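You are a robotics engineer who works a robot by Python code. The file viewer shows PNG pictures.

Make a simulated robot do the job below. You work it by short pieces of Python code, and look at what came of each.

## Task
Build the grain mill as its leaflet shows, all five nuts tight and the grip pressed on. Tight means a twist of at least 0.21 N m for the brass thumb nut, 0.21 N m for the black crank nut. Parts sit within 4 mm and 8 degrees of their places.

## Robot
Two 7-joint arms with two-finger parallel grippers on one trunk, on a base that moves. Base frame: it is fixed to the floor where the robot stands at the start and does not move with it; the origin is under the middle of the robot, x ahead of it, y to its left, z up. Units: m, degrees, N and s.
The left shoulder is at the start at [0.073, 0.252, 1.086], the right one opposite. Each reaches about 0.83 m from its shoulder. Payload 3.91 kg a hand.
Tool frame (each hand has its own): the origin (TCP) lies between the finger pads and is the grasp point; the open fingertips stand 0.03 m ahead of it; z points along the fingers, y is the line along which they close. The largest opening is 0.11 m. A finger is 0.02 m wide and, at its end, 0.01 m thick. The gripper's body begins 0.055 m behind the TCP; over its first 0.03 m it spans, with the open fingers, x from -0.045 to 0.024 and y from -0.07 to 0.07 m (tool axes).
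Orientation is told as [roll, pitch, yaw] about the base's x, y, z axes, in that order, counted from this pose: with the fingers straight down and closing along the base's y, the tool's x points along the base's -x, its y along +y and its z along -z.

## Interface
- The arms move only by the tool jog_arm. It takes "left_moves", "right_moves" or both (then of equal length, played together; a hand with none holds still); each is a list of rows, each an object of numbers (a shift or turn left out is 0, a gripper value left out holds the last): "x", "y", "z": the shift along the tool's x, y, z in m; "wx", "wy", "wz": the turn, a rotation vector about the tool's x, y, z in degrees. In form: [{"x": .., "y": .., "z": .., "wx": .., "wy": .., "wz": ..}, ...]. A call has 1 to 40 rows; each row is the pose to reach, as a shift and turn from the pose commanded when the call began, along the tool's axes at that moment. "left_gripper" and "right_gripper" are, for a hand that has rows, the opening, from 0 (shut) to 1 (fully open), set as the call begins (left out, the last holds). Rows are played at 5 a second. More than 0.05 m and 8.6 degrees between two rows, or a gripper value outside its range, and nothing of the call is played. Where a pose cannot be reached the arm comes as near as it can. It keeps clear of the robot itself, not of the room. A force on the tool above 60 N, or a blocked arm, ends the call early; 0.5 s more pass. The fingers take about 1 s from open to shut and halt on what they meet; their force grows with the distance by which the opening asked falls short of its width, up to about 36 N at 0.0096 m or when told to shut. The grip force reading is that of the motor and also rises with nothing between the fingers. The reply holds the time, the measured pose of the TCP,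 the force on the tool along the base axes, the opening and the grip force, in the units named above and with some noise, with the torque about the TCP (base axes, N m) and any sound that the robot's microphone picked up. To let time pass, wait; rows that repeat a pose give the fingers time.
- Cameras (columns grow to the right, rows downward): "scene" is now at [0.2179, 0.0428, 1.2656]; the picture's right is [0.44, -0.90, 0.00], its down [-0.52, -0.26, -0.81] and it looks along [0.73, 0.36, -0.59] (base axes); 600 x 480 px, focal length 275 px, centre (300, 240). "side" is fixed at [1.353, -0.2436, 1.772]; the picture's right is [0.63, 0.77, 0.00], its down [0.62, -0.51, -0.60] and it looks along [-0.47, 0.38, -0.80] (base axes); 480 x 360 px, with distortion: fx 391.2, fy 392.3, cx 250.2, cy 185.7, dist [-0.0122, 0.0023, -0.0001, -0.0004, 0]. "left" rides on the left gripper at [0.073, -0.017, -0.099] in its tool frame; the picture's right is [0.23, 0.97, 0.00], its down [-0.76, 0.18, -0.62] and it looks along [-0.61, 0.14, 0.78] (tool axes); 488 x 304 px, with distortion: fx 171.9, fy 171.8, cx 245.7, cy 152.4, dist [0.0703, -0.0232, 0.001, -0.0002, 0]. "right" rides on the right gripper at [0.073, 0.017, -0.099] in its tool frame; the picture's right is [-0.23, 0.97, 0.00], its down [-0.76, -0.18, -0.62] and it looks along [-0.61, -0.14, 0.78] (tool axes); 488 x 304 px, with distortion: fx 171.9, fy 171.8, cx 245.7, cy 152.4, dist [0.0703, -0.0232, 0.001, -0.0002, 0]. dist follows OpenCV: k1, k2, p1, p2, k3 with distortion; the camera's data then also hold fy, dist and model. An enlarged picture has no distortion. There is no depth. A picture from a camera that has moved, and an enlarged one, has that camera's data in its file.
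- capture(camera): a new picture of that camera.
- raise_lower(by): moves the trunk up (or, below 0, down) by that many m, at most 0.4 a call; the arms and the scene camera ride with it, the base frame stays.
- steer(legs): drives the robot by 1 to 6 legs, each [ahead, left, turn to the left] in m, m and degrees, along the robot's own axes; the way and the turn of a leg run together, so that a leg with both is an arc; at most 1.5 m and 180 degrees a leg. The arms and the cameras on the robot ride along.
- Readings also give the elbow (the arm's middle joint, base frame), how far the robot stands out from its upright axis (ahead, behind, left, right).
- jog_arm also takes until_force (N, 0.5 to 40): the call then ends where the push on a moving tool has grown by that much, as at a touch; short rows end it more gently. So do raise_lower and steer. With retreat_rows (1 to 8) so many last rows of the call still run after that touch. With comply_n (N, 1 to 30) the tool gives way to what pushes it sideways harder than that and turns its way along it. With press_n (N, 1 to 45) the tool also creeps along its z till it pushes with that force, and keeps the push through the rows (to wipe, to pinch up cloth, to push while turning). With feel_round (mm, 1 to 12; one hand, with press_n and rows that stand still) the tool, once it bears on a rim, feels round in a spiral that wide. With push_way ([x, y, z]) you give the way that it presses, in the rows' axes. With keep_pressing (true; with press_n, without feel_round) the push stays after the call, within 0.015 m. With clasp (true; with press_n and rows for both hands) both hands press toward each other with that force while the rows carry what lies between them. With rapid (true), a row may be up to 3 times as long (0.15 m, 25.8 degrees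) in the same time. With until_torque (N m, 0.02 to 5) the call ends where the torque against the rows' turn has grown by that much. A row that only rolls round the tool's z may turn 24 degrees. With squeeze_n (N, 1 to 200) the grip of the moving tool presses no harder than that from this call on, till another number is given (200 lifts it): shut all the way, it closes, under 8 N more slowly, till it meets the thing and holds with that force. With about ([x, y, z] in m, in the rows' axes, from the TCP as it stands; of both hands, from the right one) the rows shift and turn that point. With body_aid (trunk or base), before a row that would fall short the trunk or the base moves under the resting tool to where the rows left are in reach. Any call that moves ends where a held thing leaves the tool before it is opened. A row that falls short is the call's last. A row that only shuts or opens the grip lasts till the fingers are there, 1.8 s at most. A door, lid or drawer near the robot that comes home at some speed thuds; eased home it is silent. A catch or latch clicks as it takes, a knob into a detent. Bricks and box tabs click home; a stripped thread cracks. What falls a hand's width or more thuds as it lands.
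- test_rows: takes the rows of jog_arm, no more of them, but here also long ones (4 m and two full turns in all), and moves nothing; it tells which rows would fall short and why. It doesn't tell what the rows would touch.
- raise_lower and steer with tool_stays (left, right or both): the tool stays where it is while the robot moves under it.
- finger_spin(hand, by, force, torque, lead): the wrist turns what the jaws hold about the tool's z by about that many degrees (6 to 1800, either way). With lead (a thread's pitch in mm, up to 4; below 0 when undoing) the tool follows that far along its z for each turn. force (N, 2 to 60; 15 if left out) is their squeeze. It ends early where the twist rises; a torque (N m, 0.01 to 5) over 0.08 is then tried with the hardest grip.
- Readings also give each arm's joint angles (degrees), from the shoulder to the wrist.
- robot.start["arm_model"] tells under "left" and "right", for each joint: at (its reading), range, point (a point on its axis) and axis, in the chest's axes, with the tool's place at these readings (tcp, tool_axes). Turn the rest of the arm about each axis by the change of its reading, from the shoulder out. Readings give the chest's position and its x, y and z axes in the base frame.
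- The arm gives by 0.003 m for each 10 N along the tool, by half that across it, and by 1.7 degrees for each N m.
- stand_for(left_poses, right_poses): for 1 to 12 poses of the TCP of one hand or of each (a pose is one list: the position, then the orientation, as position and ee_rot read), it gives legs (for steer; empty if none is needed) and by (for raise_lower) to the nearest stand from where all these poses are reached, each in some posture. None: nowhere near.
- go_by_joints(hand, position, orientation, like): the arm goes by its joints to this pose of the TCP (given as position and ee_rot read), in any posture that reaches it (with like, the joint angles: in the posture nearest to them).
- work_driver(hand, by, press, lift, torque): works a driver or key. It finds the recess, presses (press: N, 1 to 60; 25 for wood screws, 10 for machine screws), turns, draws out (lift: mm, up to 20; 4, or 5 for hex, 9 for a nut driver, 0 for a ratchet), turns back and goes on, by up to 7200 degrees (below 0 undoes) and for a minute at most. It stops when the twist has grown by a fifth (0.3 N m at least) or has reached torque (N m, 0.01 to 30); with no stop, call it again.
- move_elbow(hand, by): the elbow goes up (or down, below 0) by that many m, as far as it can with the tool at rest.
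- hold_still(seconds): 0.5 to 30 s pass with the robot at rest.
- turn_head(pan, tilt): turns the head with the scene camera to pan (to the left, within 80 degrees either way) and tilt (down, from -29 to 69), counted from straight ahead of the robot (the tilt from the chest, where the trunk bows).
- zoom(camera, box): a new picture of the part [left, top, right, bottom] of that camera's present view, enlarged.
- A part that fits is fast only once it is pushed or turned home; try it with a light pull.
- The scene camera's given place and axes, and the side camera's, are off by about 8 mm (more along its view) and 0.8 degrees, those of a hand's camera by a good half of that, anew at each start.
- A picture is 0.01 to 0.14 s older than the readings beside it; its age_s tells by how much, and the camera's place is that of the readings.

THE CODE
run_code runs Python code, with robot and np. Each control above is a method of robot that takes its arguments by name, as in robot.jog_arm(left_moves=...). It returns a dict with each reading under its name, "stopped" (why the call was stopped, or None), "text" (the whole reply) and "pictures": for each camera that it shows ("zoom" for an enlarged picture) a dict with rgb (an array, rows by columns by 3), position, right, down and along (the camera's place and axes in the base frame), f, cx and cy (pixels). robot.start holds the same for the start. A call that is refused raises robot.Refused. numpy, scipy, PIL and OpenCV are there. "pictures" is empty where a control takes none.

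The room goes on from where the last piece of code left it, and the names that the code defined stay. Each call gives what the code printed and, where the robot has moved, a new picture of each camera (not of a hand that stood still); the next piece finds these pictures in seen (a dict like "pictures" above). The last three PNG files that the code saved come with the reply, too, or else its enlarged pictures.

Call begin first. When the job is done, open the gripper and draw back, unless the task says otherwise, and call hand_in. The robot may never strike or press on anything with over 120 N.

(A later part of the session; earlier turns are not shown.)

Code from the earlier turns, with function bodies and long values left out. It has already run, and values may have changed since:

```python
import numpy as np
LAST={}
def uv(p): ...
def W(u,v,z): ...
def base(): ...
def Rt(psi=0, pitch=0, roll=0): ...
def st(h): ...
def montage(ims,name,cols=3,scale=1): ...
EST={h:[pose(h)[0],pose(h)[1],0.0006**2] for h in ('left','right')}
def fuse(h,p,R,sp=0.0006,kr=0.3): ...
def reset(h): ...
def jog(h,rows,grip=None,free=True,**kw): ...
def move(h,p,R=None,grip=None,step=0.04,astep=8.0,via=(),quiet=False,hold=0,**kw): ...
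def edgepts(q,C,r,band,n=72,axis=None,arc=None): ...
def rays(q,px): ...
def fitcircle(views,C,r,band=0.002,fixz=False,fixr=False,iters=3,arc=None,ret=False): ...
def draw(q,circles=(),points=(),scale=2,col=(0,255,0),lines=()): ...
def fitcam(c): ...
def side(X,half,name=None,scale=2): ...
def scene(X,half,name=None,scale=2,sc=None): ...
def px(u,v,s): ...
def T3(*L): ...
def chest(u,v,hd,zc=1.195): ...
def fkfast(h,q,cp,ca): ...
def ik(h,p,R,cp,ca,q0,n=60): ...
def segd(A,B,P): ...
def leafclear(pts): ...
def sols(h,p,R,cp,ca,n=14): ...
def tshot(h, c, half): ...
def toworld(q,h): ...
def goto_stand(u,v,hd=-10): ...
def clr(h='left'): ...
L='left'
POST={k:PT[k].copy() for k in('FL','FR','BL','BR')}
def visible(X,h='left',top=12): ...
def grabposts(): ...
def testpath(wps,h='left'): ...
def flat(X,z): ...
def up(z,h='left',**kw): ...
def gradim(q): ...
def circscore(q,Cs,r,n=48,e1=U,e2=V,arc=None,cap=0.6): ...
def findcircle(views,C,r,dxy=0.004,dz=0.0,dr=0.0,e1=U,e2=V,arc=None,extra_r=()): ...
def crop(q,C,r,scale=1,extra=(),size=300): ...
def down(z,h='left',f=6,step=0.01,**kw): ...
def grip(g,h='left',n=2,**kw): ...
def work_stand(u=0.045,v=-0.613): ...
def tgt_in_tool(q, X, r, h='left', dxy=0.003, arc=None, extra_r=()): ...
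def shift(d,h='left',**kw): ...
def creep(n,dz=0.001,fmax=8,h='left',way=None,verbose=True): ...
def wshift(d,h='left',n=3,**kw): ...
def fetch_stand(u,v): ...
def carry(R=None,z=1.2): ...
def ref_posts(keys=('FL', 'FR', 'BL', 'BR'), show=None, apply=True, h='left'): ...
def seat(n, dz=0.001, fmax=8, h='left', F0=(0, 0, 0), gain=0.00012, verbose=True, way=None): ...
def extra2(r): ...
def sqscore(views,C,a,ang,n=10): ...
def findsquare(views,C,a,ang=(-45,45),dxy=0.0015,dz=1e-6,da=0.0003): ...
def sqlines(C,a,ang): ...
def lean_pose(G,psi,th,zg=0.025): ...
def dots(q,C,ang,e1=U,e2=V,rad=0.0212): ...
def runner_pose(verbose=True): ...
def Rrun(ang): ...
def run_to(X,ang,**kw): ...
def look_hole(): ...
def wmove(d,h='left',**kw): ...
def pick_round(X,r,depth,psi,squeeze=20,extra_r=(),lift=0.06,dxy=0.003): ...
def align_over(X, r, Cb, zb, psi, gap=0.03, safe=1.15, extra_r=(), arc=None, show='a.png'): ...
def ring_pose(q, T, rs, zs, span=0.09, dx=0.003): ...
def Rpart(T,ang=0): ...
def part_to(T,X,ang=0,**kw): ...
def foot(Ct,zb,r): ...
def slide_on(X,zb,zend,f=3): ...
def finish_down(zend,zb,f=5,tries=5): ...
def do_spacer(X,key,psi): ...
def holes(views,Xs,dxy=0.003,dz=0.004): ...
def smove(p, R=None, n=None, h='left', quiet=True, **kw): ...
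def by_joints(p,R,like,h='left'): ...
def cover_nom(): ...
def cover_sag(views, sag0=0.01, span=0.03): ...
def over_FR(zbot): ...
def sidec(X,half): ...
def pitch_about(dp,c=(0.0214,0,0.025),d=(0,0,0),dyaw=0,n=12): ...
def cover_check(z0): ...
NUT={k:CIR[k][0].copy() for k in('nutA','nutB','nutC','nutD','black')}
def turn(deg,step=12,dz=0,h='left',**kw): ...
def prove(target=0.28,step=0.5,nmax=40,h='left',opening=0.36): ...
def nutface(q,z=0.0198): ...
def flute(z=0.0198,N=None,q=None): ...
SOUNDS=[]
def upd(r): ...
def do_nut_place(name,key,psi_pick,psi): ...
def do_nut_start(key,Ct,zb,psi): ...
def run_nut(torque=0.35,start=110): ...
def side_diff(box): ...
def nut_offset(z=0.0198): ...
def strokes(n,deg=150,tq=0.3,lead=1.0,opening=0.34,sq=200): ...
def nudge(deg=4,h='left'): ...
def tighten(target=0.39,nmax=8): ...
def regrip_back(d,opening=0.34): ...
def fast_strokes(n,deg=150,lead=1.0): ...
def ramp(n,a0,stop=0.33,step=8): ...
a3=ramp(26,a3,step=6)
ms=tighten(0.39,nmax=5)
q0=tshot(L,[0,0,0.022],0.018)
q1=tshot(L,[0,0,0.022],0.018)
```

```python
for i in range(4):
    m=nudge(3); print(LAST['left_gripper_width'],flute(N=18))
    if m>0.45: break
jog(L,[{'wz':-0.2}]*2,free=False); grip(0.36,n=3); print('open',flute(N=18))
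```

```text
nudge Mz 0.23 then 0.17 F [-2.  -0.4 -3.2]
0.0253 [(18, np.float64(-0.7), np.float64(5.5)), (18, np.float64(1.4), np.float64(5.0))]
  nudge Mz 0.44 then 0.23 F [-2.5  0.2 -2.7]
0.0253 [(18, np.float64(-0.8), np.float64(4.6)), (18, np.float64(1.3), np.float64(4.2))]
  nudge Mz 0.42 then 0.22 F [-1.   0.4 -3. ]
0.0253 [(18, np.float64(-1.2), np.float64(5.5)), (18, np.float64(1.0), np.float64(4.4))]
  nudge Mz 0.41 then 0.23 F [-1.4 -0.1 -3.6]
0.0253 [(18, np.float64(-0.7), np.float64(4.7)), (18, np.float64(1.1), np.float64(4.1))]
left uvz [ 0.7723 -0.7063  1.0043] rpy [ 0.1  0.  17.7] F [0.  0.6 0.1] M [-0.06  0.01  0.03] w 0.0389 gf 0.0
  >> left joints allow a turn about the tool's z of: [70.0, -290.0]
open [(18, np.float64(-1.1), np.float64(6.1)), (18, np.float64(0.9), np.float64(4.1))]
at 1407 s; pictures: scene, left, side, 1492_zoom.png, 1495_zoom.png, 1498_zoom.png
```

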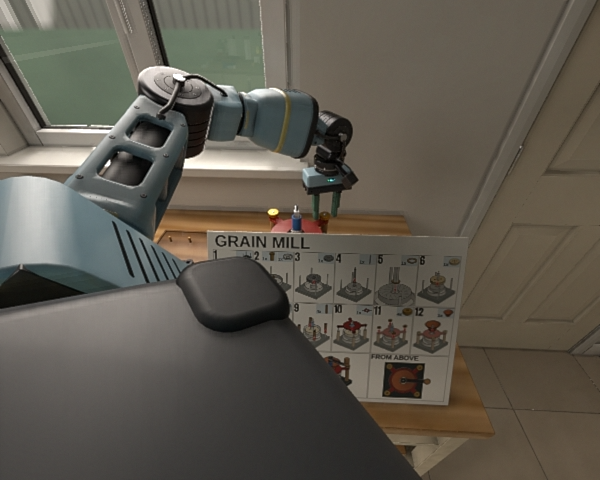

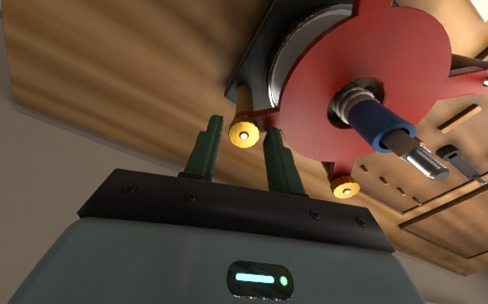

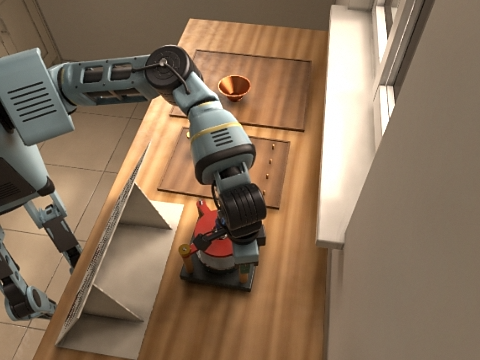

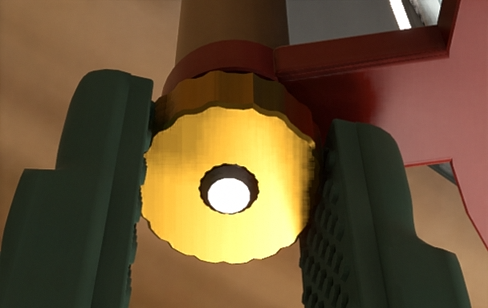

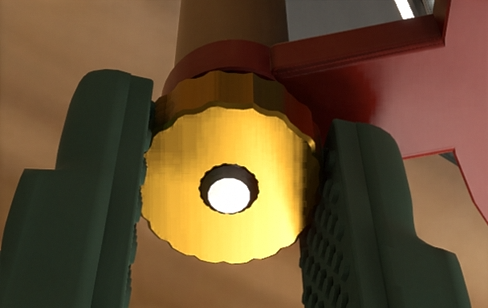

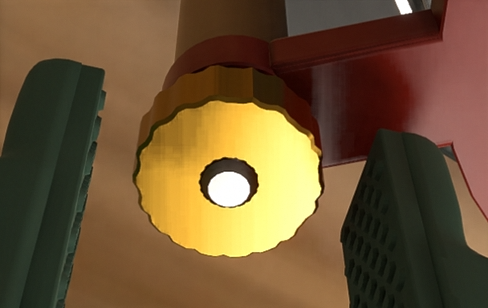

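```python
up(1.12,step=0.03); move(L,W(0.72,-0.62,1.2),Rt(40),quiet=True); clr()
move(L,W(0.70,-0.60,1.2),Rt(0),quiet=True); clr()
print(NUT, base())
goto_stand(-0.10,-0.25); st(L); clr()
```

```text
q [-11. 111.  44.  87. -72. 103. -77.] elbow [ 0.559 -0.369  1.312] upper 0.194 fore 0.24 chest z 1.2083
  q [  -8.  106.   47.   93.  -75.  107. -114.] elbow [ 0.554 -0.345  1.291] upper 0.192 fore 0.234 chest z 1.2079
{'nutA': array([0.5527, 0.1663, 0.8722]), 'nutB': array([0.6806, 0.1204, 0.872 ]), 'nutC': array([0.7437, 0.0951, 0.8724]), 'nutD': array([0.7648, 0.2593, 0.8727]), 'black': array([0.6433, 0.244 , 0.8729])} (array([ 0.0443, -0.6114]), -9.3)
steer None (array([-0.1027, -0.2488]), -9.4)
left uvz [ 0.5559 -0.2397  1.2005] rpy [ 0.1 -0.2 -0.4] F [-0.1 -0.2 -0.9] M [0.02 0.01 0.01] w 0.0389 gf 0.0
  q [  -8.  106.   47.   93.  -75.  107. -114.] elbow [0.412 0.014 1.29 ] upper 0.529 fore 0.383 chest z 1.2069
at 1415 s; pictures: scene, right, left, side
```

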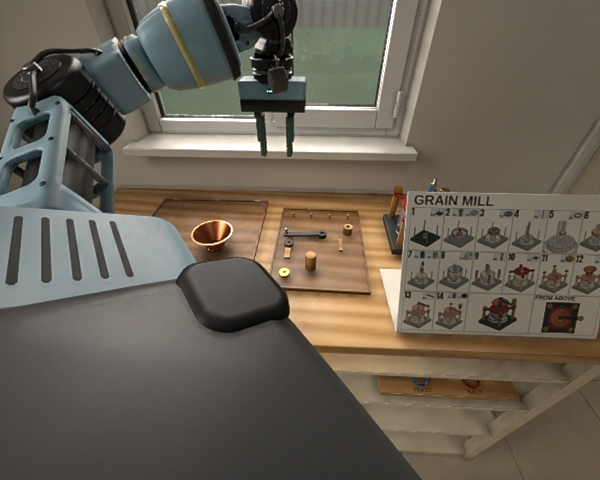

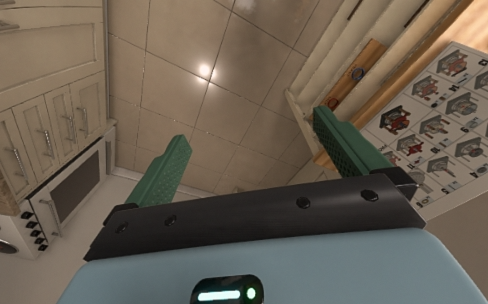

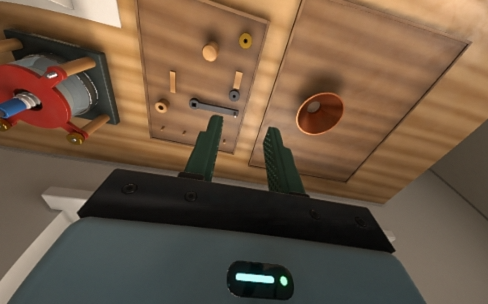

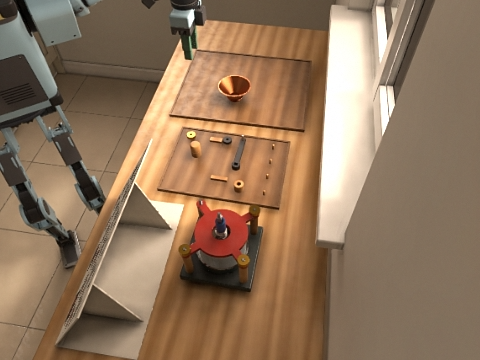

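```python
X=NUT['nutA']; print(uv(X))
t=testpath([(flat(X,1.02),Rt(0)),(flat(X,0.892),Rt(0))]); print(t)
if t.startswith('every'):
    move(L,flat(X,1.02),Rt(0),quiet=True,grip=0.36); clr()
    Ct=pick_round(flat(X,0.8727),0.0043,0.010,0,squeeze=20,lift=0.05); clr()
    zb=Ct[2]+0.015; print(Ct,zb)
```

```text
[ 0.522  -0.2462  0.8722]
every row is in reach
  q [ -16.   95.   34.  110.  -87.   87. -106.] elbow [0.41  0.041 1.223] upper 0.531 fore 0.274 chest z 1.207
above [-1.0539  0.9505 38.427 ] 1.0
round [ 0.3577 -0.0725 20.133 ] 1.0 [ 0.5215 -0.2454  0.8928]
left uvz [ 0.5214 -0.2461  0.8928] rpy [ 0.2 -0.1  0.2] F [-0.1  0.6  0.1] M [-0.03 -0.    0.02] w 0.0257 gf 17.7
  >> left joints allow a turn about the tool's z of: [60.0, -270.0]
left uvz [ 0.5226 -0.2462  0.9431] rpy [ 0.2 -0.1  0.2] F [-0.2 -0.5 -0.5] M [-0.02  0.04 -0.01] w 0.0257 gf 18.1
  >> left joints allow a turn about the tool's z of: [60.0, -270.0]
held [-0.5    0.3   20.133] 1.0
  q [ -23.   98.   27.  109.  -90.   73. -105.] elbow [0.418 0.029 1.223] upper 0.525 fore 0.257 chest z 1.2046
[-0.0005  0.0003  0.0201] 0.03513295767472151
at 1426 s; pictures: scene, left, side, a.png
```

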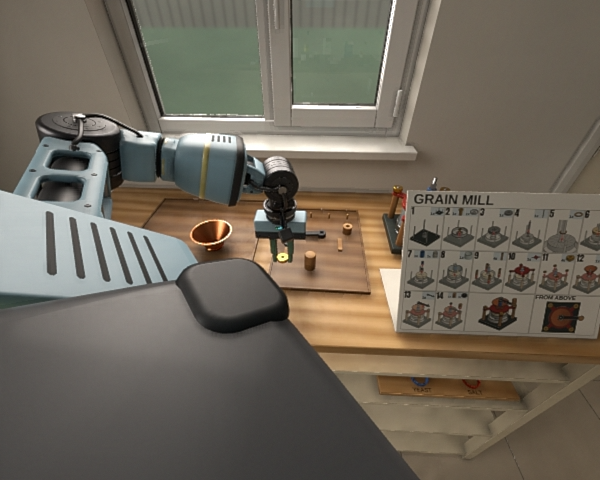

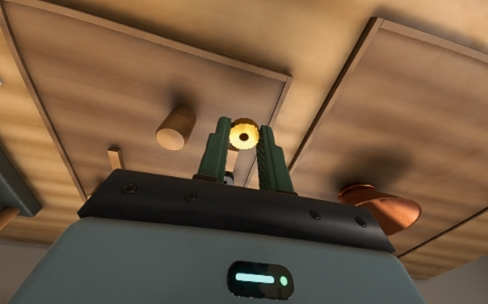

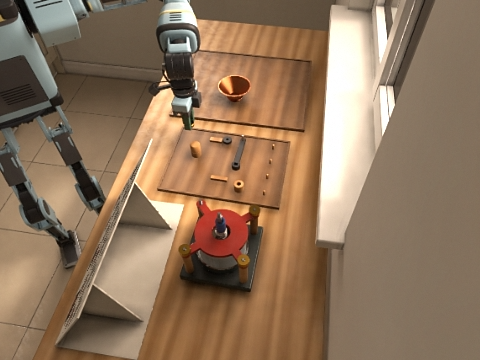

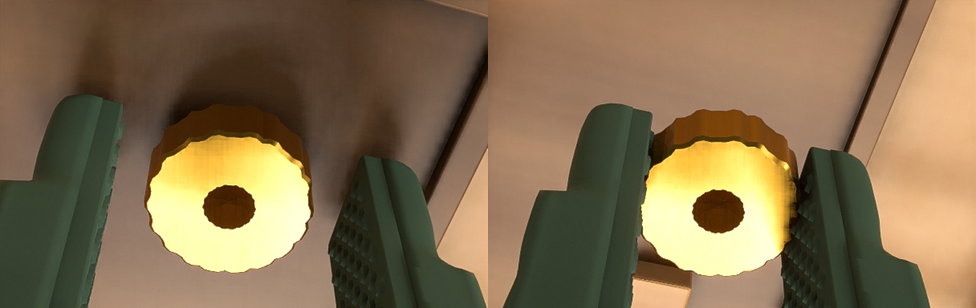

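```python
up(1.2,step=0.03); (bu,bv),_=base(); move(L,W(bu+0.66,bv-0.01,1.2),Rt(0),quiet=True,step=0.03); work_stand(); clr()
move(L,W(0.68,-0.58,1.18),Rt(90),quiet=True,step=0.03); clr()
P=POST['FL']
print(testpath([(flat(P,1.12),Rt(190)),(flat(P,1.0),Rt(190)),(flat(P,1.0),Rt(120)),(flat(P,1.0),Rt(50))]))
print(testpath([(flat(P,1.12),Rt(140)),(flat(P,1.12),Rt(200))]))
```

```text
steer None (array([ 0.0478, -0.6163]), -9.5)
  q [ -12.  109.   48.   91.  -73.  105. -113.] elbow [ 0.566 -0.369  1.303] upper 0.186 fore 0.234 chest z 1.2099
  q [  1.  98.  40. 102. -78. 110. -20.] elbow [ 0.554 -0.323  1.258] upper 0.184 fore 0.218 chest z 1.2102
every row is in reach
every row is in reach
at 1436 s; pictures: scene, right, left, side
```

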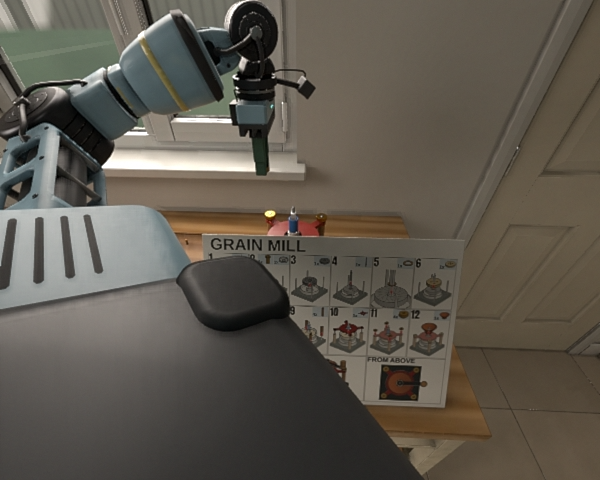

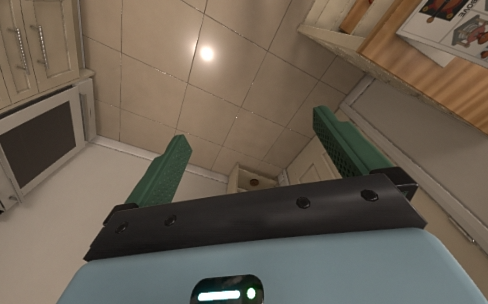

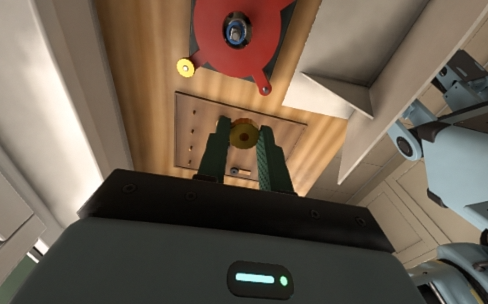

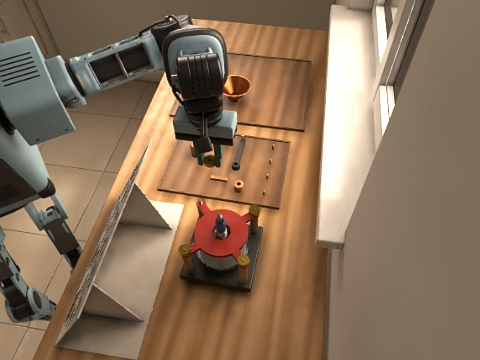

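```python
move(L,flat(P,1.12),Rt(195),quiet=True); clr()
b=do_nut_start('FL',Ct,zb,195); st(L)
```

```text
q [  3.  84.  39. 117. -85. 114.  91.] elbow [ 0.545 -0.3    1.183] upper 0.171 fore 0.166 chest z 1.2126
target [-0.3357  0.6949 63.6064] 0.66 d [0.2299 0.3801]
target [-0.4329  0.5424 63.9133] 0.65 d [0.1588 0.2319]
  q [ -6.  79.  39. 119. -93. 107.  89.] elbow [ 0.532 -0.291  1.151] upper 0.171 fore 0.127 chest z 1.2106
STOPPED: stopped in row 13 (left hand): the force on the tool changed by as much as was asked; the commanded pose now lies on the row's line, as far along as the tool got
nut bottom 0.9732670423252785
  q [ -8.  76.  35. 120. -97. 102.  88.] elbow [ 0.525 -0.287  1.137] upper 0.172 fore 0.107 chest z 1.2106
left uvz [ 0.6399 -0.5654  1.0084] rpy [   0.     0.3 -165.2] F [0.6 0.2 0.5] M [-0.03 -0.02 -0.01] w 0.0257 gf 17.2
at 1447 s; pictures: scene, left, side, 1528_zoom.png, 1530_zoom.png
```

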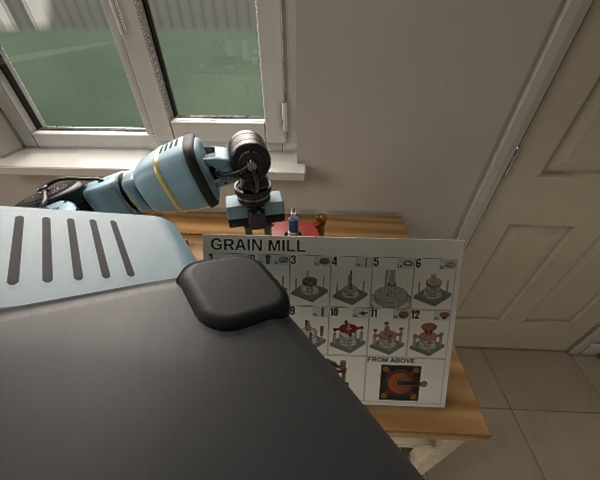

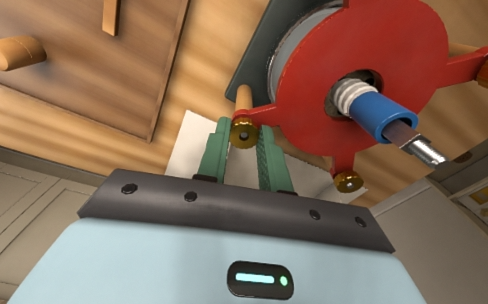

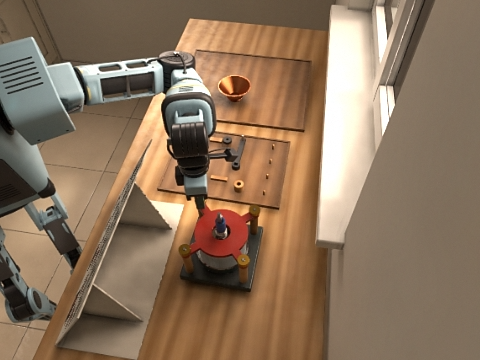

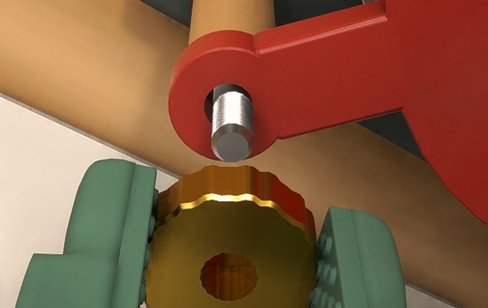

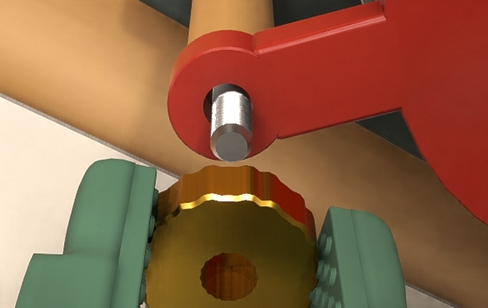

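```python
p_keep=[EST[L][0].copy(),EST[L][1].copy(),EST[L][2]]
r=upd(robot.move_elbow(hand='left',by=0.08)); print(r['stopped']); clr(); st(L); EST[L]=p_keep
seat(2,dz=0.0009,fmax=6); r=turn(120,step=12,free=False,until_torque=0.15); clr()
```

```text
None
  q [-51.  83.  69. 119. -92.  91.  89.] elbow [ 0.527 -0.277  1.194] upper 0.19 fore 0.122 chest z 1.2148
left uvz [ 0.6398 -0.5653  1.0084] rpy [   0.1    0.3 -165.2] F [-1.3 -0.4  0.9] M [-0.04  0.05  0.02] w 0.0257 gf 17.6
  cmd [ 0.6397 -0.5654  1.0075] meas [ 0.6399 -0.5654  1.0084] F [ 0.4 -0.1  3.6] M [-0.08  0.02 -0.01] 0.0257
  cmd [ 0.6397 -0.5654  1.0066] meas [ 0.6399 -0.5654  1.0084] F [0.6 0.2 2.7] M [-0.02  0.02  0.01] 0.0257
left uvz [ 0.64   -0.566   1.0088] rpy [-0.1 -0.1 74.8] F [ 0.8 -2.1  2.6] M [-0.13  0.02 -0.01] w 0.0257 gf 17.8
  q [-44.  83.  63. 119. -93.  92. -31.] elbow [ 0.526 -0.279  1.19 ] upper 0.189 fore 0.12 chest z 1.2159
at 1453 s; pictures: scene, left, side
```

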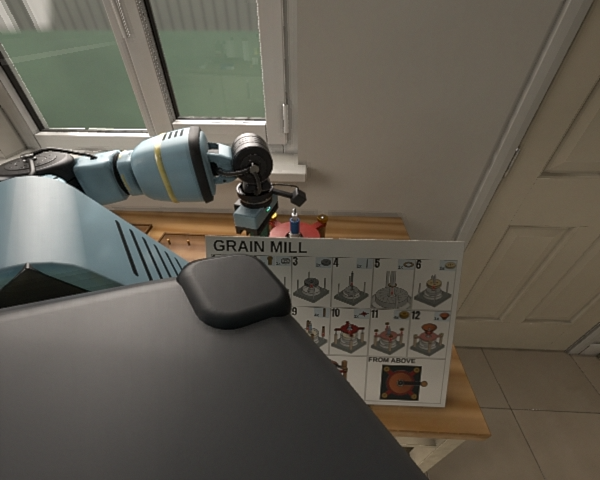

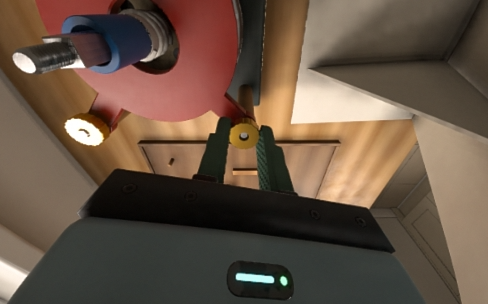

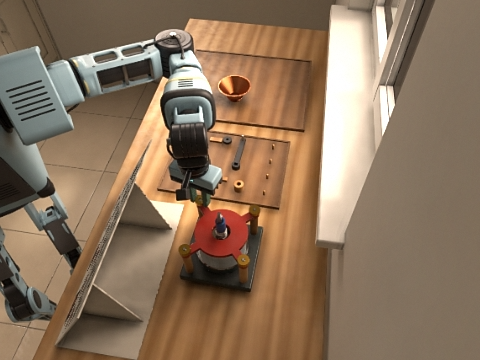

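```python
regrip_back(120); print(nut_offset()); clr()
totFL=120+fast_strokes(4,140); print(totFL); clr(); st(L); print(nut_offset())
```

```text
[ 76, 100,  78]],

       [[ 79, 105,  81],
        [ 80, 106,  83],
        [ 79, 104,  82],
        ...,
        [ 77, 102,  79],
        [ 76, 101,  78],
        [ 78, 103,  79]]], shape=(308, 488, 3), dtype=uint8), 'G': (array([[[ 0.    ,  0.    ,  0.    ],
        [-0.018 , -0.0048, -0.0168],
        [-0.0103, -0.0005, -0.0049],
        ...,
        [-0.0092, -0.009 , -0.0091],
        [-0.0063, -0.0074, -0.0107],
        [ 0.    ,  0.    ,  0.    ]],

       [[ 0.    ,  0.    ,  0.    ],
        [-0.0175, -0.0054, -0.0179],
        [-0.0106, -0.0018, -0.0071],
        ...,
        [-0.0072, -0.006 , -0.0113],
        [-0.0049, -0.0059, -0.0138],
        [ 0.    ,  0.    ,  0.    ]],

       [[ 0.    ,  0.    ,  0.    ],
        [-0.0152, -0.0062, -0.0192],
        [-0.0104, -0.0038, -0.0106],
        ...,
        [-0.0026,  0.0009, -0.0128],
        [-0.001 , -0.0021, -0.0178],
        [ 0.    ,  0.    ,  0.    ]],

       ...,

       [[ 0.    ,  0.    ,  0.    ],
        [ 0.0214,  0.0118,  0.0283],
        [ 0.0206,  0.0185,  0.0245],
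        ...,
        [ 0.0017, -0.0038,  0.0049],
        [ 0.0053, -0.0016,  0.011 ],
        [ 0.    ,  0.    ,  0.    ]],

       [[ 0.    ,  0.    ,  0.    ],
        [ 0.0221,  0.0101,  0.0263],
        [ 0.0254,  0.0168,  0.0198],
        ...,
        [ 0.0034, -0.0016,  0.0105],
        [ 0.0085,  0.0001,  0.0137],
        [ 0.    ,  0.    ,  0.    ]],

       [[ 0.    ,  0.    ,  0.    ],
        [ 0.0219,  0.0085,  0.0238],
        [ 0.0276,  0.0154,  0.0158],
        ...,
        [ 0.0051,  0.0005,  0.0135],
        [ 0.0097,  0.0011,  0.0144],
        [ 0.    ,  0.    ,  0.    ]]], shape=(308, 488, 3), dtype=float32), array([[[ 0.    ,  0.    ,  0.    ],
        [ 0.    ,  0.    ,  0.    ],
        [ 0.    ,  0.    ,  0.    ],
        ...,
        [ 0.    ,  0.    ,  0.    ],
        [ 0.    ,  0.    ,  0.    ],
        [ 0.    ,  0.    ,  0.    ]],

       [[ 0.002 ,  0.0041,  0.0141],
        [ 0.0025,  0.0035,  0.013 ],
        [ 0.0028,  0.0016,  0.0096],
        ...,
        [ 0.0322,  0.0235,  0.0207],
        [ 0.0355,  0.0279,  0.0155],
        [ 0.0369,  0.0293,  0.0124]],

       [[-0.0011, -0.0003,  0.0155],
        [ 0.0006, -0.0005,  0.0154],
        [ 0.0029, -0.0014,  0.014 ],
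        ...,
        [ 0.0395,  0.0343,  0.0271],
        [ 0.0447,  0.0406,  0.0269],
        [ 0.0473,  0.043 ,  0.026 ]],

       ...,

       [[-0.045 , -0.0317, -0.0241],
        [-0.0441, -0.0319, -0.0236],
        [-0.0405, -0.0323, -0.0239],
        ...,
        [-0.016 , -0.0058, -0.0139],
        [-0.0142, -0.005 , -0.0094],
        [-0.0122, -0.0043, -0.0075]],

       [[-0.0303, -0.0162, -0.002 ],
        [-0.0304, -0.0178, -0.0045],
        [-0.0285, -0.0208, -0.011 ],
        ...,
        [-0.0088, -0.    , -0.0059],
        [-0.0059,  0.0031, -0.0022],
        [-0.0047,  0.0041, -0.0015]],

       [[ 0.    ,  0.    ,  0.    ],
        [ 0.    ,  0.    ,  0.    ],
        [ 0.    ,  0.    ,  0.    ],
        ...,
        [ 0.    ,  0.    ,  0.    ],
        [ 0.    ,  0.    ,  0.    ],
        [ 0.    ,  0.    ,  0.    ]]], shape=(308, 488, 3), dtype=float32))})
  q [-39.  82.  57. 119. -94.  92.  89.] elbow [ 0.526 -0.278  1.188] upper 0.19 fore 0.119 chest z 1.2184
  stroke 0 140.1 Mz 0.03 F [ 0.5 -1.8 -0.6] 0.0271 
  stroke 1 140.2 Mz 0.04 F [ 0.3 -0.1 -0.1] 0.0255 
  stroke 2 140.1 Mz 0.02 F [-0.8 -2.7 -0.4] 0.0254 
  stroke 3 139.8 Mz 0.02 F [ 0.7 -3.   1.1] 0.0254 
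680.2
  q [-21.  80.  40. 119. -96.  95.  89.] elbow [ 0.525 -0.28   1.171] upper 0.186 fore 0.115 chest z 1.2214
left uvz [ 0.6408 -0.5647  1.0058] rpy [  -0.1    0.  -164.7] F [ 0.2 -1.  -0.5] M [ 0.01 -0.01 -0.01] w 0.0376 gf 0.1
(array([-0.0001,  0.001 ,  0.0198]), 0.84, {'position': array([ 0.0809, -0.0173, -0.1058]), 'right': array([ 0.2304,  0.9731, -0.    ]), 'down': array([-0.7607,  0.1801, -0.6236]), 'along': array([-0.6068,  0.1437,  0.7818]), 'f': 1039.2, 'cx': 239.0, 'cy': 297.9, 'age_s': 0.018, 'rgb': array([[[215, 162, 108],
        [216, 163, 108],
        [215, 163, 108],
        ...,
        [138,  33,  21],
        [138,  34,  21],
        [138,  33,  21]],

       [[216, 164, 109],
        [216, 163, 107],
        [215, 163, 107],
        ...,
        [138,  33,  21],
        [138,  33,  21],
        [139,  34,  22]],

       [[216, 163, 107],
        [217, 165, 108],
        [216, 165, 107],
        ...,
        [140,  34,  22],
        [141,  36,  24],
        [140,  34,  23]],

       ...,

       [[ 79, 105,  83],
        [ 80, 106,  82],
        [ 82, 108,  83],
        ...,
        [ 76, 101,  77],
        [ 76, 101,  78],
        [ 77, 101,  79]],

       [[ 80, 105,  82],
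        [ 80, 106,  82],
        [ 80, 106,  82],
        ...,
        [ 76, 100,  77],
        [ 76, 100,  78],
        [ 76, 100,  78]],

       [[ 80, 104,  81],
        [ 81, 105,  82],
        [ 80, 105,  81],
        ...,
        [ 75,  99,  77],
        [ 76, 100,  77],
        [ 76, 100,  77]]], shape=(308, 488, 3), dtype=uint8), 'G': (array([[[ 0.    ,  0.    ,  0.    ],
        [-0.0055,  0.0089, -0.0029],
        [-0.0069,  0.0161,  0.0021],
        ...,
        [ 0.0054,  0.0279,  0.0283],
        [ 0.0047,  0.02  ,  0.022 ],
        [ 0.    ,  0.    ,  0.    ]],

       [[ 0.    ,  0.    ,  0.    ],
        [-0.0041,  0.0095, -0.0025],
        [-0.0058,  0.0146,  0.0016],
        ...,
        [ 0.006 ,  0.0239,  0.0322],
        [ 0.0048,  0.0182,  0.0248],
        [ 0.    ,  0.    ,  0.    ]],

       [[ 0.    ,  0.    ,  0.    ],
        [-0.0003,  0.0106, -0.0012],
        [-0.0035,  0.0106, -0.0005],
        ...,
        [ 0.0047,  0.0133,  0.0327],
        [ 0.0042,  0.0141,  0.0262],
        [ 0.    ,  0.    ,  0.    ]],

       ...,

       [[ 0.    ,  0.    ,  0.    ],
        [ 0.0096,  0.0136, -0.0003],
        [ 0.0028,  0.0077,  0.    ],
        ...,
        [-0.0044,  0.0005, -0.001 ],
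        [ 0.005 ,  0.0002,  0.0106],
        [ 0.    ,  0.    ,  0.    ]],

       [[ 0.    ,  0.    ,  0.    ],
        [ 0.002 ,  0.0092, -0.003 ],
        [-0.0063,  0.0017, -0.0035],
        ...,
        [-0.0019,  0.002 , -0.0012],
        [ 0.0053,  0.0032,  0.0087],
        [ 0.    ,  0.    ,  0.    ]],

       [[ 0.    ,  0.    ,  0.    ],
        [-0.0018,  0.007 , -0.0035],
        [-0.0104, -0.0008, -0.0045],
        ...,
        [-0.0008,  0.0021, -0.0022],
        [ 0.0056,  0.0044,  0.007 ],
        [ 0.    ,  0.    ,  0.    ]]], shape=(308, 488, 3), dtype=float32), array([[[ 0.    ,  0.    ,  0.    ],
        [ 0.    ,  0.    ,  0.    ],
        [ 0.    ,  0.    ,  0.    ],
        ...,
        [ 0.    ,  0.    ,  0.    ],
        [ 0.    ,  0.    ,  0.    ],
        [ 0.    ,  0.    ,  0.    ]],

       [[ 0.008 ,  0.0187, -0.0036],
        [ 0.0094,  0.0193, -0.0032],
        [ 0.012 ,  0.0185, -0.0033],
        ...,
        [ 0.0204,  0.0292,  0.0267],
        [ 0.0211,  0.0233,  0.0333],
        [ 0.0212,  0.0215,  0.0361]],

       [[ 0.0067,  0.0228,  0.001 ],
        [ 0.009 ,  0.0232,  0.0019],
        [ 0.0125,  0.0211,  0.0013],
        ...,
        [ 0.0171,  0.0149,  0.013 ],
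        [ 0.0146,  0.0061,  0.0083],
        [ 0.0138,  0.0037,  0.007 ]],

       ...,

       [[-0.0126, -0.0231, -0.0262],
        [-0.0164, -0.0253, -0.0283],
        [-0.0251, -0.031 , -0.0329],
        ...,
        [-0.004 , -0.0077,  0.0028],
        [-0.0027, -0.0045,  0.0035],
        [-0.0027, -0.0028,  0.0032]],

       [[-0.0022, -0.0168, -0.0176],
        [-0.006 , -0.0189, -0.0182],
        [-0.014 , -0.0236, -0.0198],
        ...,
        [-0.0083, -0.0123, -0.0018],
        [-0.0068, -0.011 , -0.0046],
        [-0.0065, -0.0098, -0.0062]],

       [[ 0.    ,  0.    ,  0.    ],
        [ 0.    ,  0.    ,  0.    ],
        [ 0.    ,  0.    ,  0.    ],
        ...,
        [ 0.    ,  0.    ,  0.    ],
        [ 0.    ,  0.    ,  0.    ],
        [ 0.    ,  0.    ,  0.    ]]], shape=(308, 488, 3), dtype=float32))})
at 1484 s; pictures: scene, left, side, 1542_zoom.png, 1559_zoom.png
```

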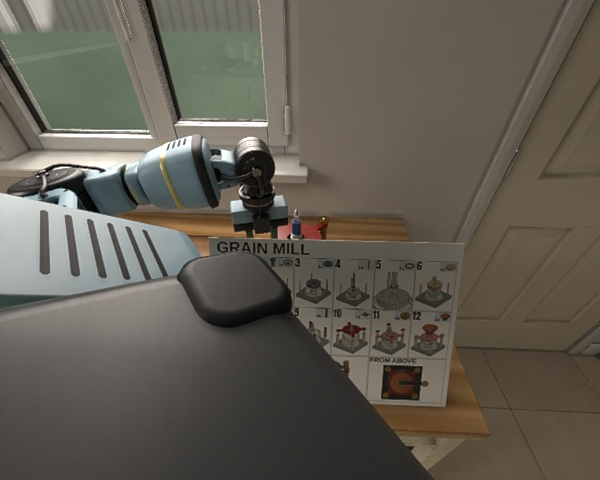

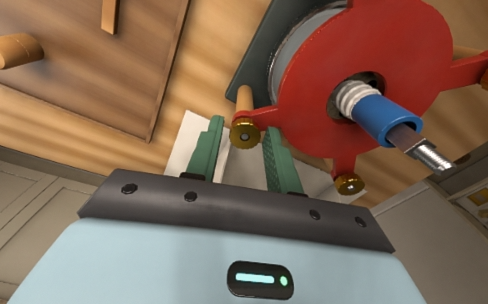

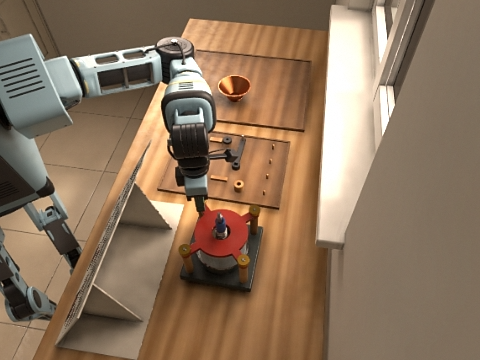

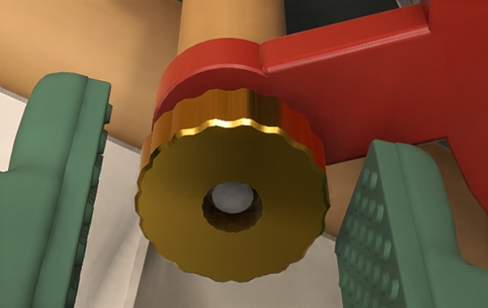

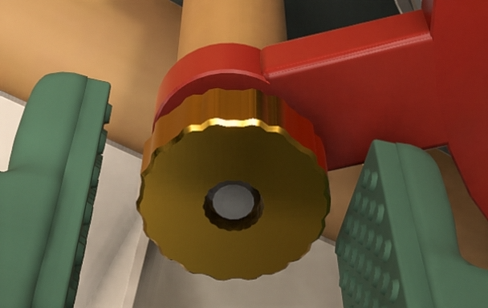

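```python
shift([0,0.0006,0])
totFL+=fast_strokes(5,140); print(totFL); clr(); st(L); o=nut_offset(); print(o[0],o[1])
```

```text
stroke 0 140.1 Mz 0.01 F [-0.3  0.1 -0.4] 0.0253 
  stroke 1 140.2 Mz 0.02 F [-0.1  0.6  0.7] 0.0256 
  stroke 2 140.4 Mz 0.05 F [-1.  -0.5  0.3] 0.0257 
  stroke 3 140.1 Mz -0.02 F [ 0.2 -0.8 -0.5] 0.0255 
  stroke 4 140.0 Mz 0.04 F [ 1.3  1.1 -0.3] 0.0254 
1381.0
  q [-20.  80.  39. 119. -96.  95.  90.] elbow [ 0.526 -0.28   1.168] upper 0.185 fore 0.114 chest z 1.2201
left uvz [ 0.6406 -0.5654  1.0053] rpy [   0.1    0.  -164. ] F [ 0.8 -0.2 -0.1] M [-0.    0.01  0.01] w 0.0374 gf 0.0
[-0.0005  0.      0.0198] 0.79
at 1519 s; pictures: scene, side, 1582_zoom.png
```

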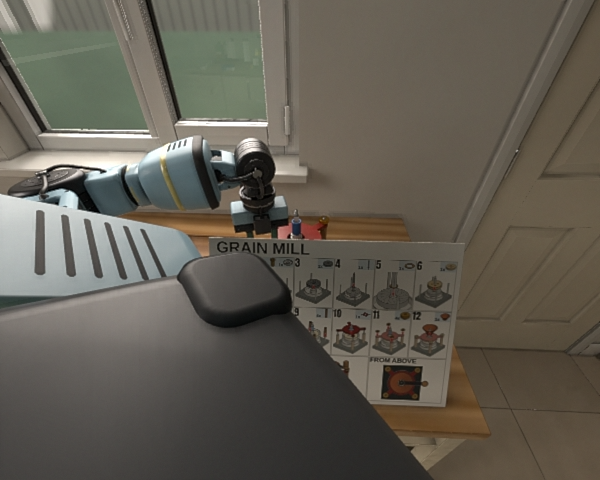

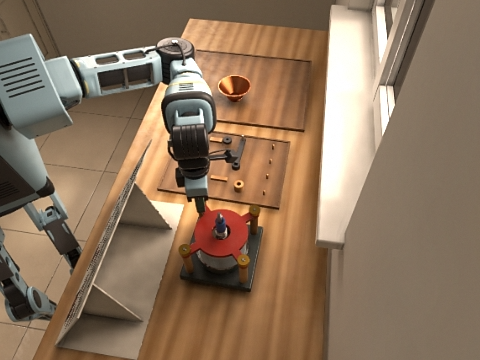

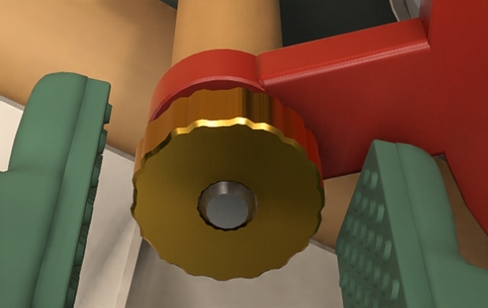

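```python
print(flute(N=18))
ok,d=strokes(3,120,tq=0.3); totFL+=d; print(ok,totFL); st(L); print(flute(N=18))
```

```text
[(18, np.float64(-4.1), np.float64(3.5)), (18, np.float64(9.9), np.float64(3.5))]
  stroke 0 119.8 Mz 0.17 F [ 0.1 -0.1 -0.4] w 0.0249 None
  stroke 1 42.3 Mz -0.09 F [0.6 0.5 0. ] w 0.0269 stopped in row 12 (left hand): the torque grew by the amount asked; the commanded pose is now the measured one
True 1543.1
left uvz [ 0.6402 -0.5654  1.0049] rpy [ -0.2  -0.1 153.7] F [0.6 0.5 0. ] M [ 0.   -0.03 -0.09] w 0.0269 gf 36.1
[(18, np.float64(-8.4), np.float64(6.4)), (18, np.float64(7.3), np.float64(6.4))]
at 1537 s; pictures: scene, left, side, 1584_zoom.png, 1591_zoom.png
```

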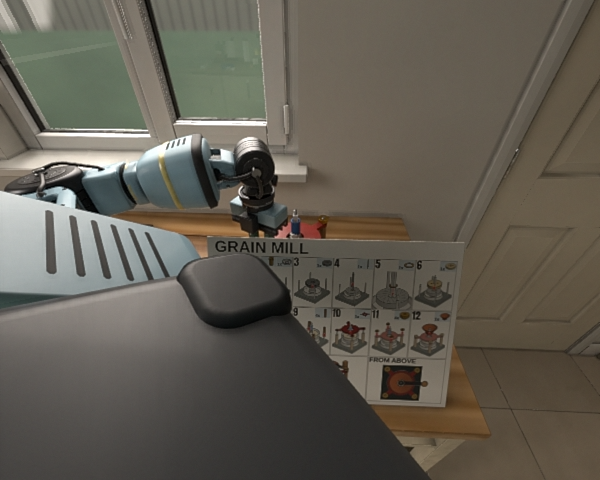

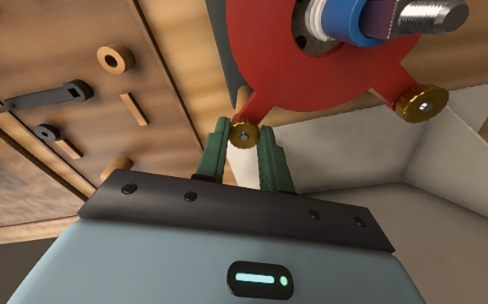

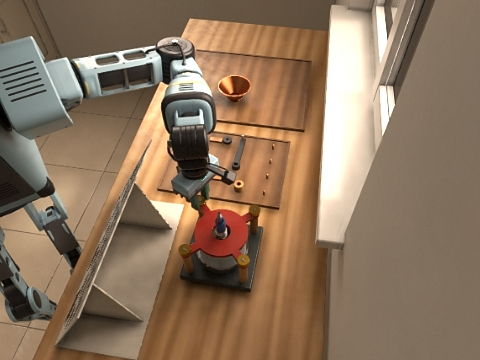

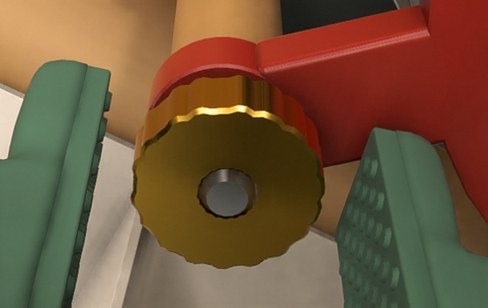

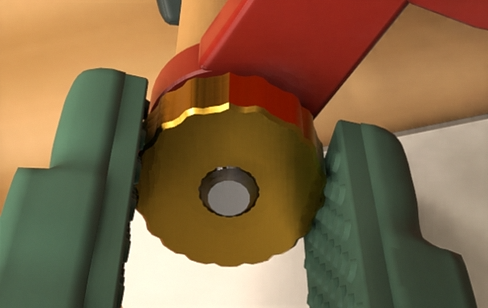

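```python
def firm_grip(opening=0.34):
    for k in range(4):
        jog(L,[{'x':0}]*4,grip=0,squeeze_n=200,free=False); w=LAST['left_gripper_width']; print('  width',w)
        if w<0.0258: return True
        jog(L,[{'x':0}]*2,grip=opening,free=False); jog(L,[{'wz':-7}]*2)
    return False
jog(L,[{'x':0}]*2,grip=0.34,free=False); jog(L,[{'wz':-9}]*2)
if firm_grip():
    print(flute(N=18)); ms=[]
    for i in range(10):
        ms.append(nudge(4)); print('     ',LAST['left_gripper_width'])
        if ms[-1]>=0.46 or (len(ms)>1 and np.mean(ms[-2:])>=0.41): break
    print(flute(N=18))
    jog(L,[{'wz':-0.2}]*2,free=False); grip(0.36,n=3); print(SOUNDS)
```

```text
width 0.0258
  width 0.025
[(18, np.float64(9.2), np.float64(8.6)), (18, np.float64(3.4), np.float64(3.2))]
  nudge Mz 0.32 then 0.19 F [ 0.   0.  -0.3]
      0.025
  nudge Mz 0.35 then 0.18 F [-0.8 -0.2  0.8]
      0.0249
  nudge Mz 0.36 then 0.16 F [0.  0.8 0. ]
      0.0249
  nudge Mz 0.32 then 0.17 F [-0.3  1.1  0.7]
      0.0249
  nudge Mz 0.35 then 0.22 F [-0.  -1.2  0.3]
      0.0249
  nudge Mz 0.37 then 0.22 F [ 0.2 -0.3 -0.3]
      0.0249
  nudge Mz 0.4 then 0.23 F [-0.6  0.2 -1.1]
      0.0249
  nudge Mz 0.43 then 0.24 F [ 0.1 -0.9  0.1]
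      0.0249
[(18, np.float64(5.2), np.float64(3.5)), (18, np.float64(1.3), np.float64(6.6))]
left uvz [ 0.6405 -0.5655  1.005 ] rpy [ -0.1   0.  138. ] F [ 0.1  0.1 -0.2] M [-0.01  0.01 -0.01] w 0.0403 gf 0.1
  >> left joints allow a turn about the tool's z of: [200.0, -140.0]
[]
at 1552 s; pictures: scene, left, side, 1599_zoom.png, 1616_zoom.png
```

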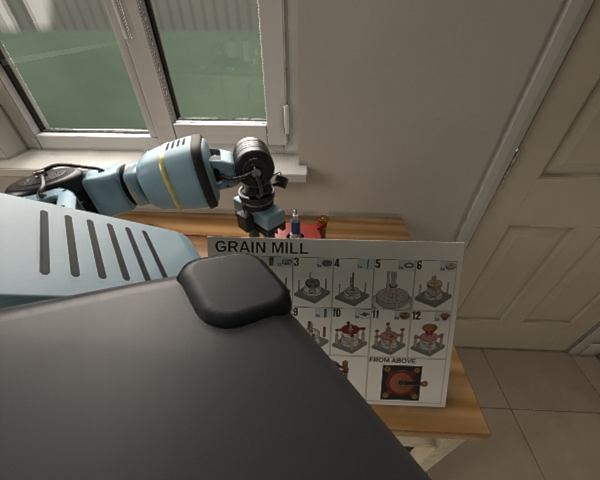

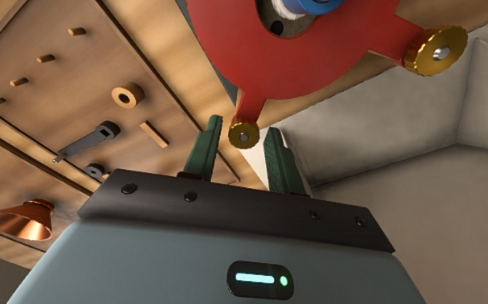

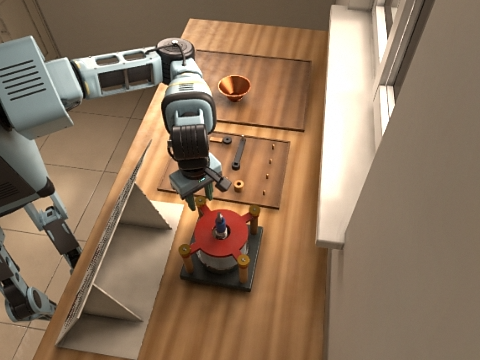

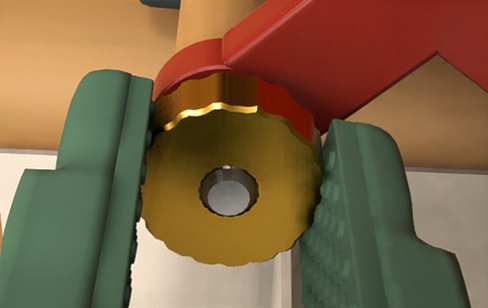

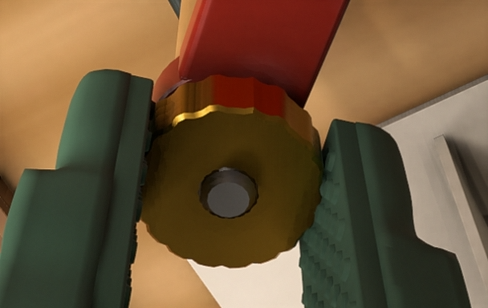

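```python
def recheck(key,psi,target=0.38):
    up(1.10,step=0.03); move(L,flat(POST[key],1.10),Rt(psi),quiet=True,grip=0.36); clr()
    move(L,flat(POST[key],1.03),step=0.02,quiet=True,until_force=4,hold=1)
    q=tshot(L,[0,0,0.045],0.025); Ch,e=tgt_in_tool(q,flat(POST[key],0.9845),0.0043); print('above',Ch*1000,e)
    if e>0.5: shift([Ch[0],Ch[1],0])
    r=move(L,flat(EST[L][0],1.0045),step=0.005,quiet=True,until_force=4,hold=1); clr()
    o=nut_offset(); print(o[0]*1000,o[1]); assert not r['stopped'] and np.linalg.norm(o[0][:2])<0.002
    shift([o[0][0]*0.6,o[0][1]*0.6,0])
    if firm_grip():
        ms=[]
        for i in range(6):
            ms.append(nudge(3))
            if i>0 and (ms[-1]>=0.44 or np.mean(ms[-2:])>=target): break
    jog(L,[{'wz':-0.2}]*2,free=False); grip(0.36,n=3); up(1.10,step=0.02)
recheck('BL',110)
```

```text
q [-19. 101.  42.  84. -82.  95. -17.] elbow [ 0.566 -0.345  1.259] upper 0.175 fore 0.208 chest z 1.214
above [ 1.0678 -0.566  45.3413] 0.74
  q [-28. 100.  36.  85. -82.  80. -17.] elbow [ 0.57  -0.348  1.243] upper 0.167 fore 0.182 chest z 1.2141
[-0.4  0.8 19.8] 0.84
  width 0.0254
  nudge Mz 0.09 then 0.06 F [ 0.3 -0.4  0.1]
  nudge Mz 0.36 then 0.17 F [-0.2  0.1 -0.9]
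  nudge Mz 0.46 then 0.28 F [-0.4  0.1 -0.3]
left uvz [ 0.7764 -0.5702  1.0036] rpy [ -0.1  -0.3 101.3] F [ 0.2 -0.1 -0.2] M [ 0.02 -0.02  0.  ] w 0.0395 gf 0.1
  >> left joints allow a turn about the tool's z of: [140.0, -190.0]
at 1569 s; pictures: scene, left, side, 1623_zoom.png, 1626_zoom.png
```

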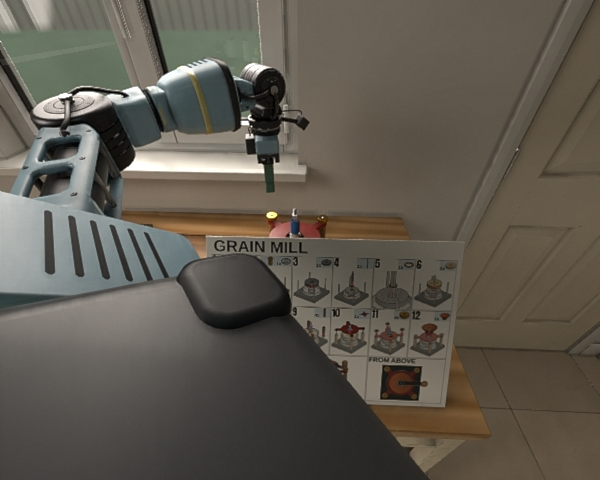

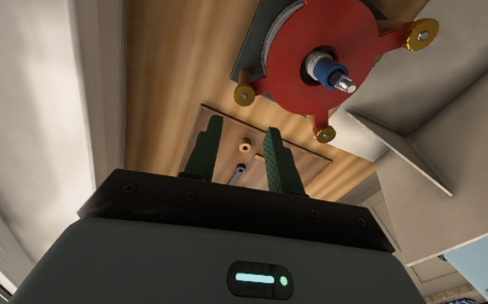

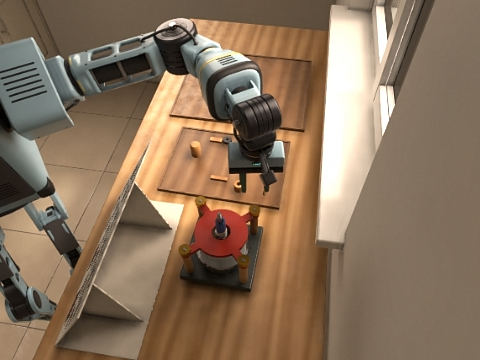

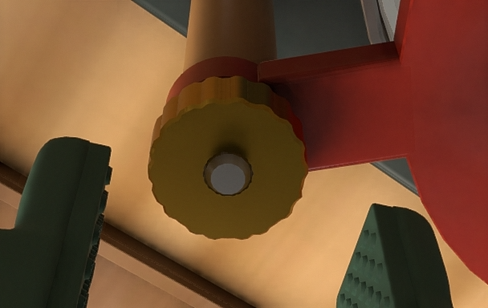

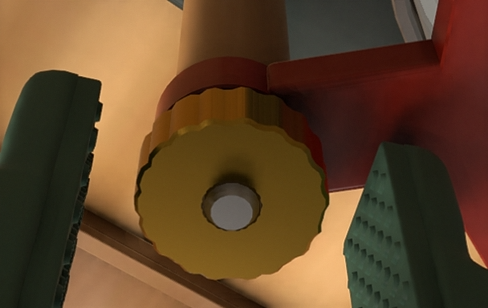

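```python
up(1.12); move(L,flat(POST['FR'],1.12),Rt(140),quiet=True); clr()
r=upd(robot.move_elbow(hand='left',by=0.06)); reset(L); clr()
move(L,flat(POST['FR'],1.06),Rt(140),quiet=True,step=0.02); clr()
```

```text
q [-26. 114.  49. 106. -73.  88.  44.] elbow [ 0.576 -0.401  1.313] upper 0.186 fore 0.213 chest z 1.2212
  q [ -8. 124.  23. 106. -62.  76.  39.] elbow [ 0.551 -0.413  1.374] upper 0.215 fore 0.23 chest z 1.2153
  q [-14. 123.  21. 109. -67.  67.  41.] elbow [ 0.563 -0.422  1.356] upper 0.204 fore 0.177 chest z 1.2154
at 1574 s; pictures: scene, left, side
```

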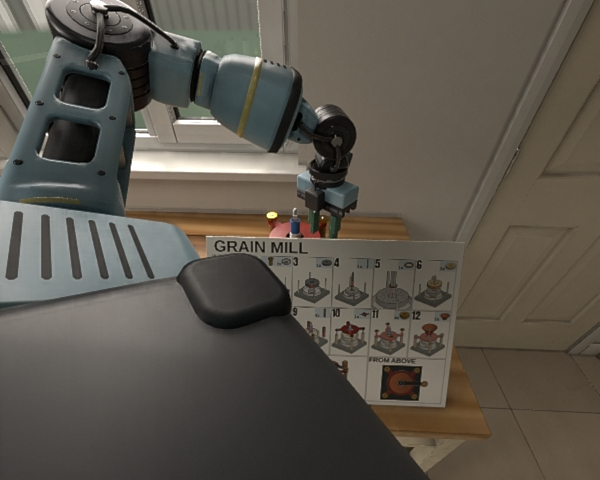

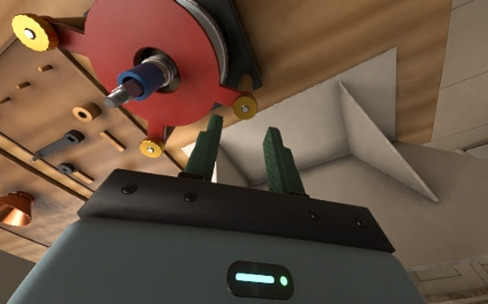

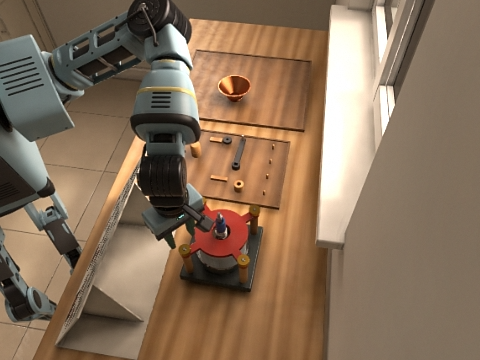

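```python
recheck('FR',140,target=0.40); print(SOUNDS)
```

```text
q [-10. 124.  22. 107. -64.  72.  39.] elbow [ 0.554 -0.416  1.37 ] upper 0.213 fore 0.21 chest z 1.2154
above [-0.6014 -0.8837 46.199 ] 0.89
  q [-21. 124.  20. 109. -72.  60.  43.] elbow [ 0.574 -0.436  1.34 ] upper 0.193 fore 0.14 chest z 1.2158
[ 0.6  0.5 19.8] 0.91
  width 0.0263
  width 0.0252
  nudge Mz 0.37 then 0.19 F [-0.  -3.8  1.1]
  nudge Mz 0.56 then 0.57 F [-0.1 -0.1 -0.4]
left uvz [ 0.6362 -0.7008  1.0041] rpy [  0.1   0.3 141.2] F [ 0.1 -0.1 -0.3] M [-0.01 -0.   -0.01] w 0.0392 gf 0.1
  >> left joints allow a turn about the tool's z of: [220.0, -140.0]
[]
at 1590 s; pictures: scene, left, side, 1647_zoom.png, 1650_zoom.png
```

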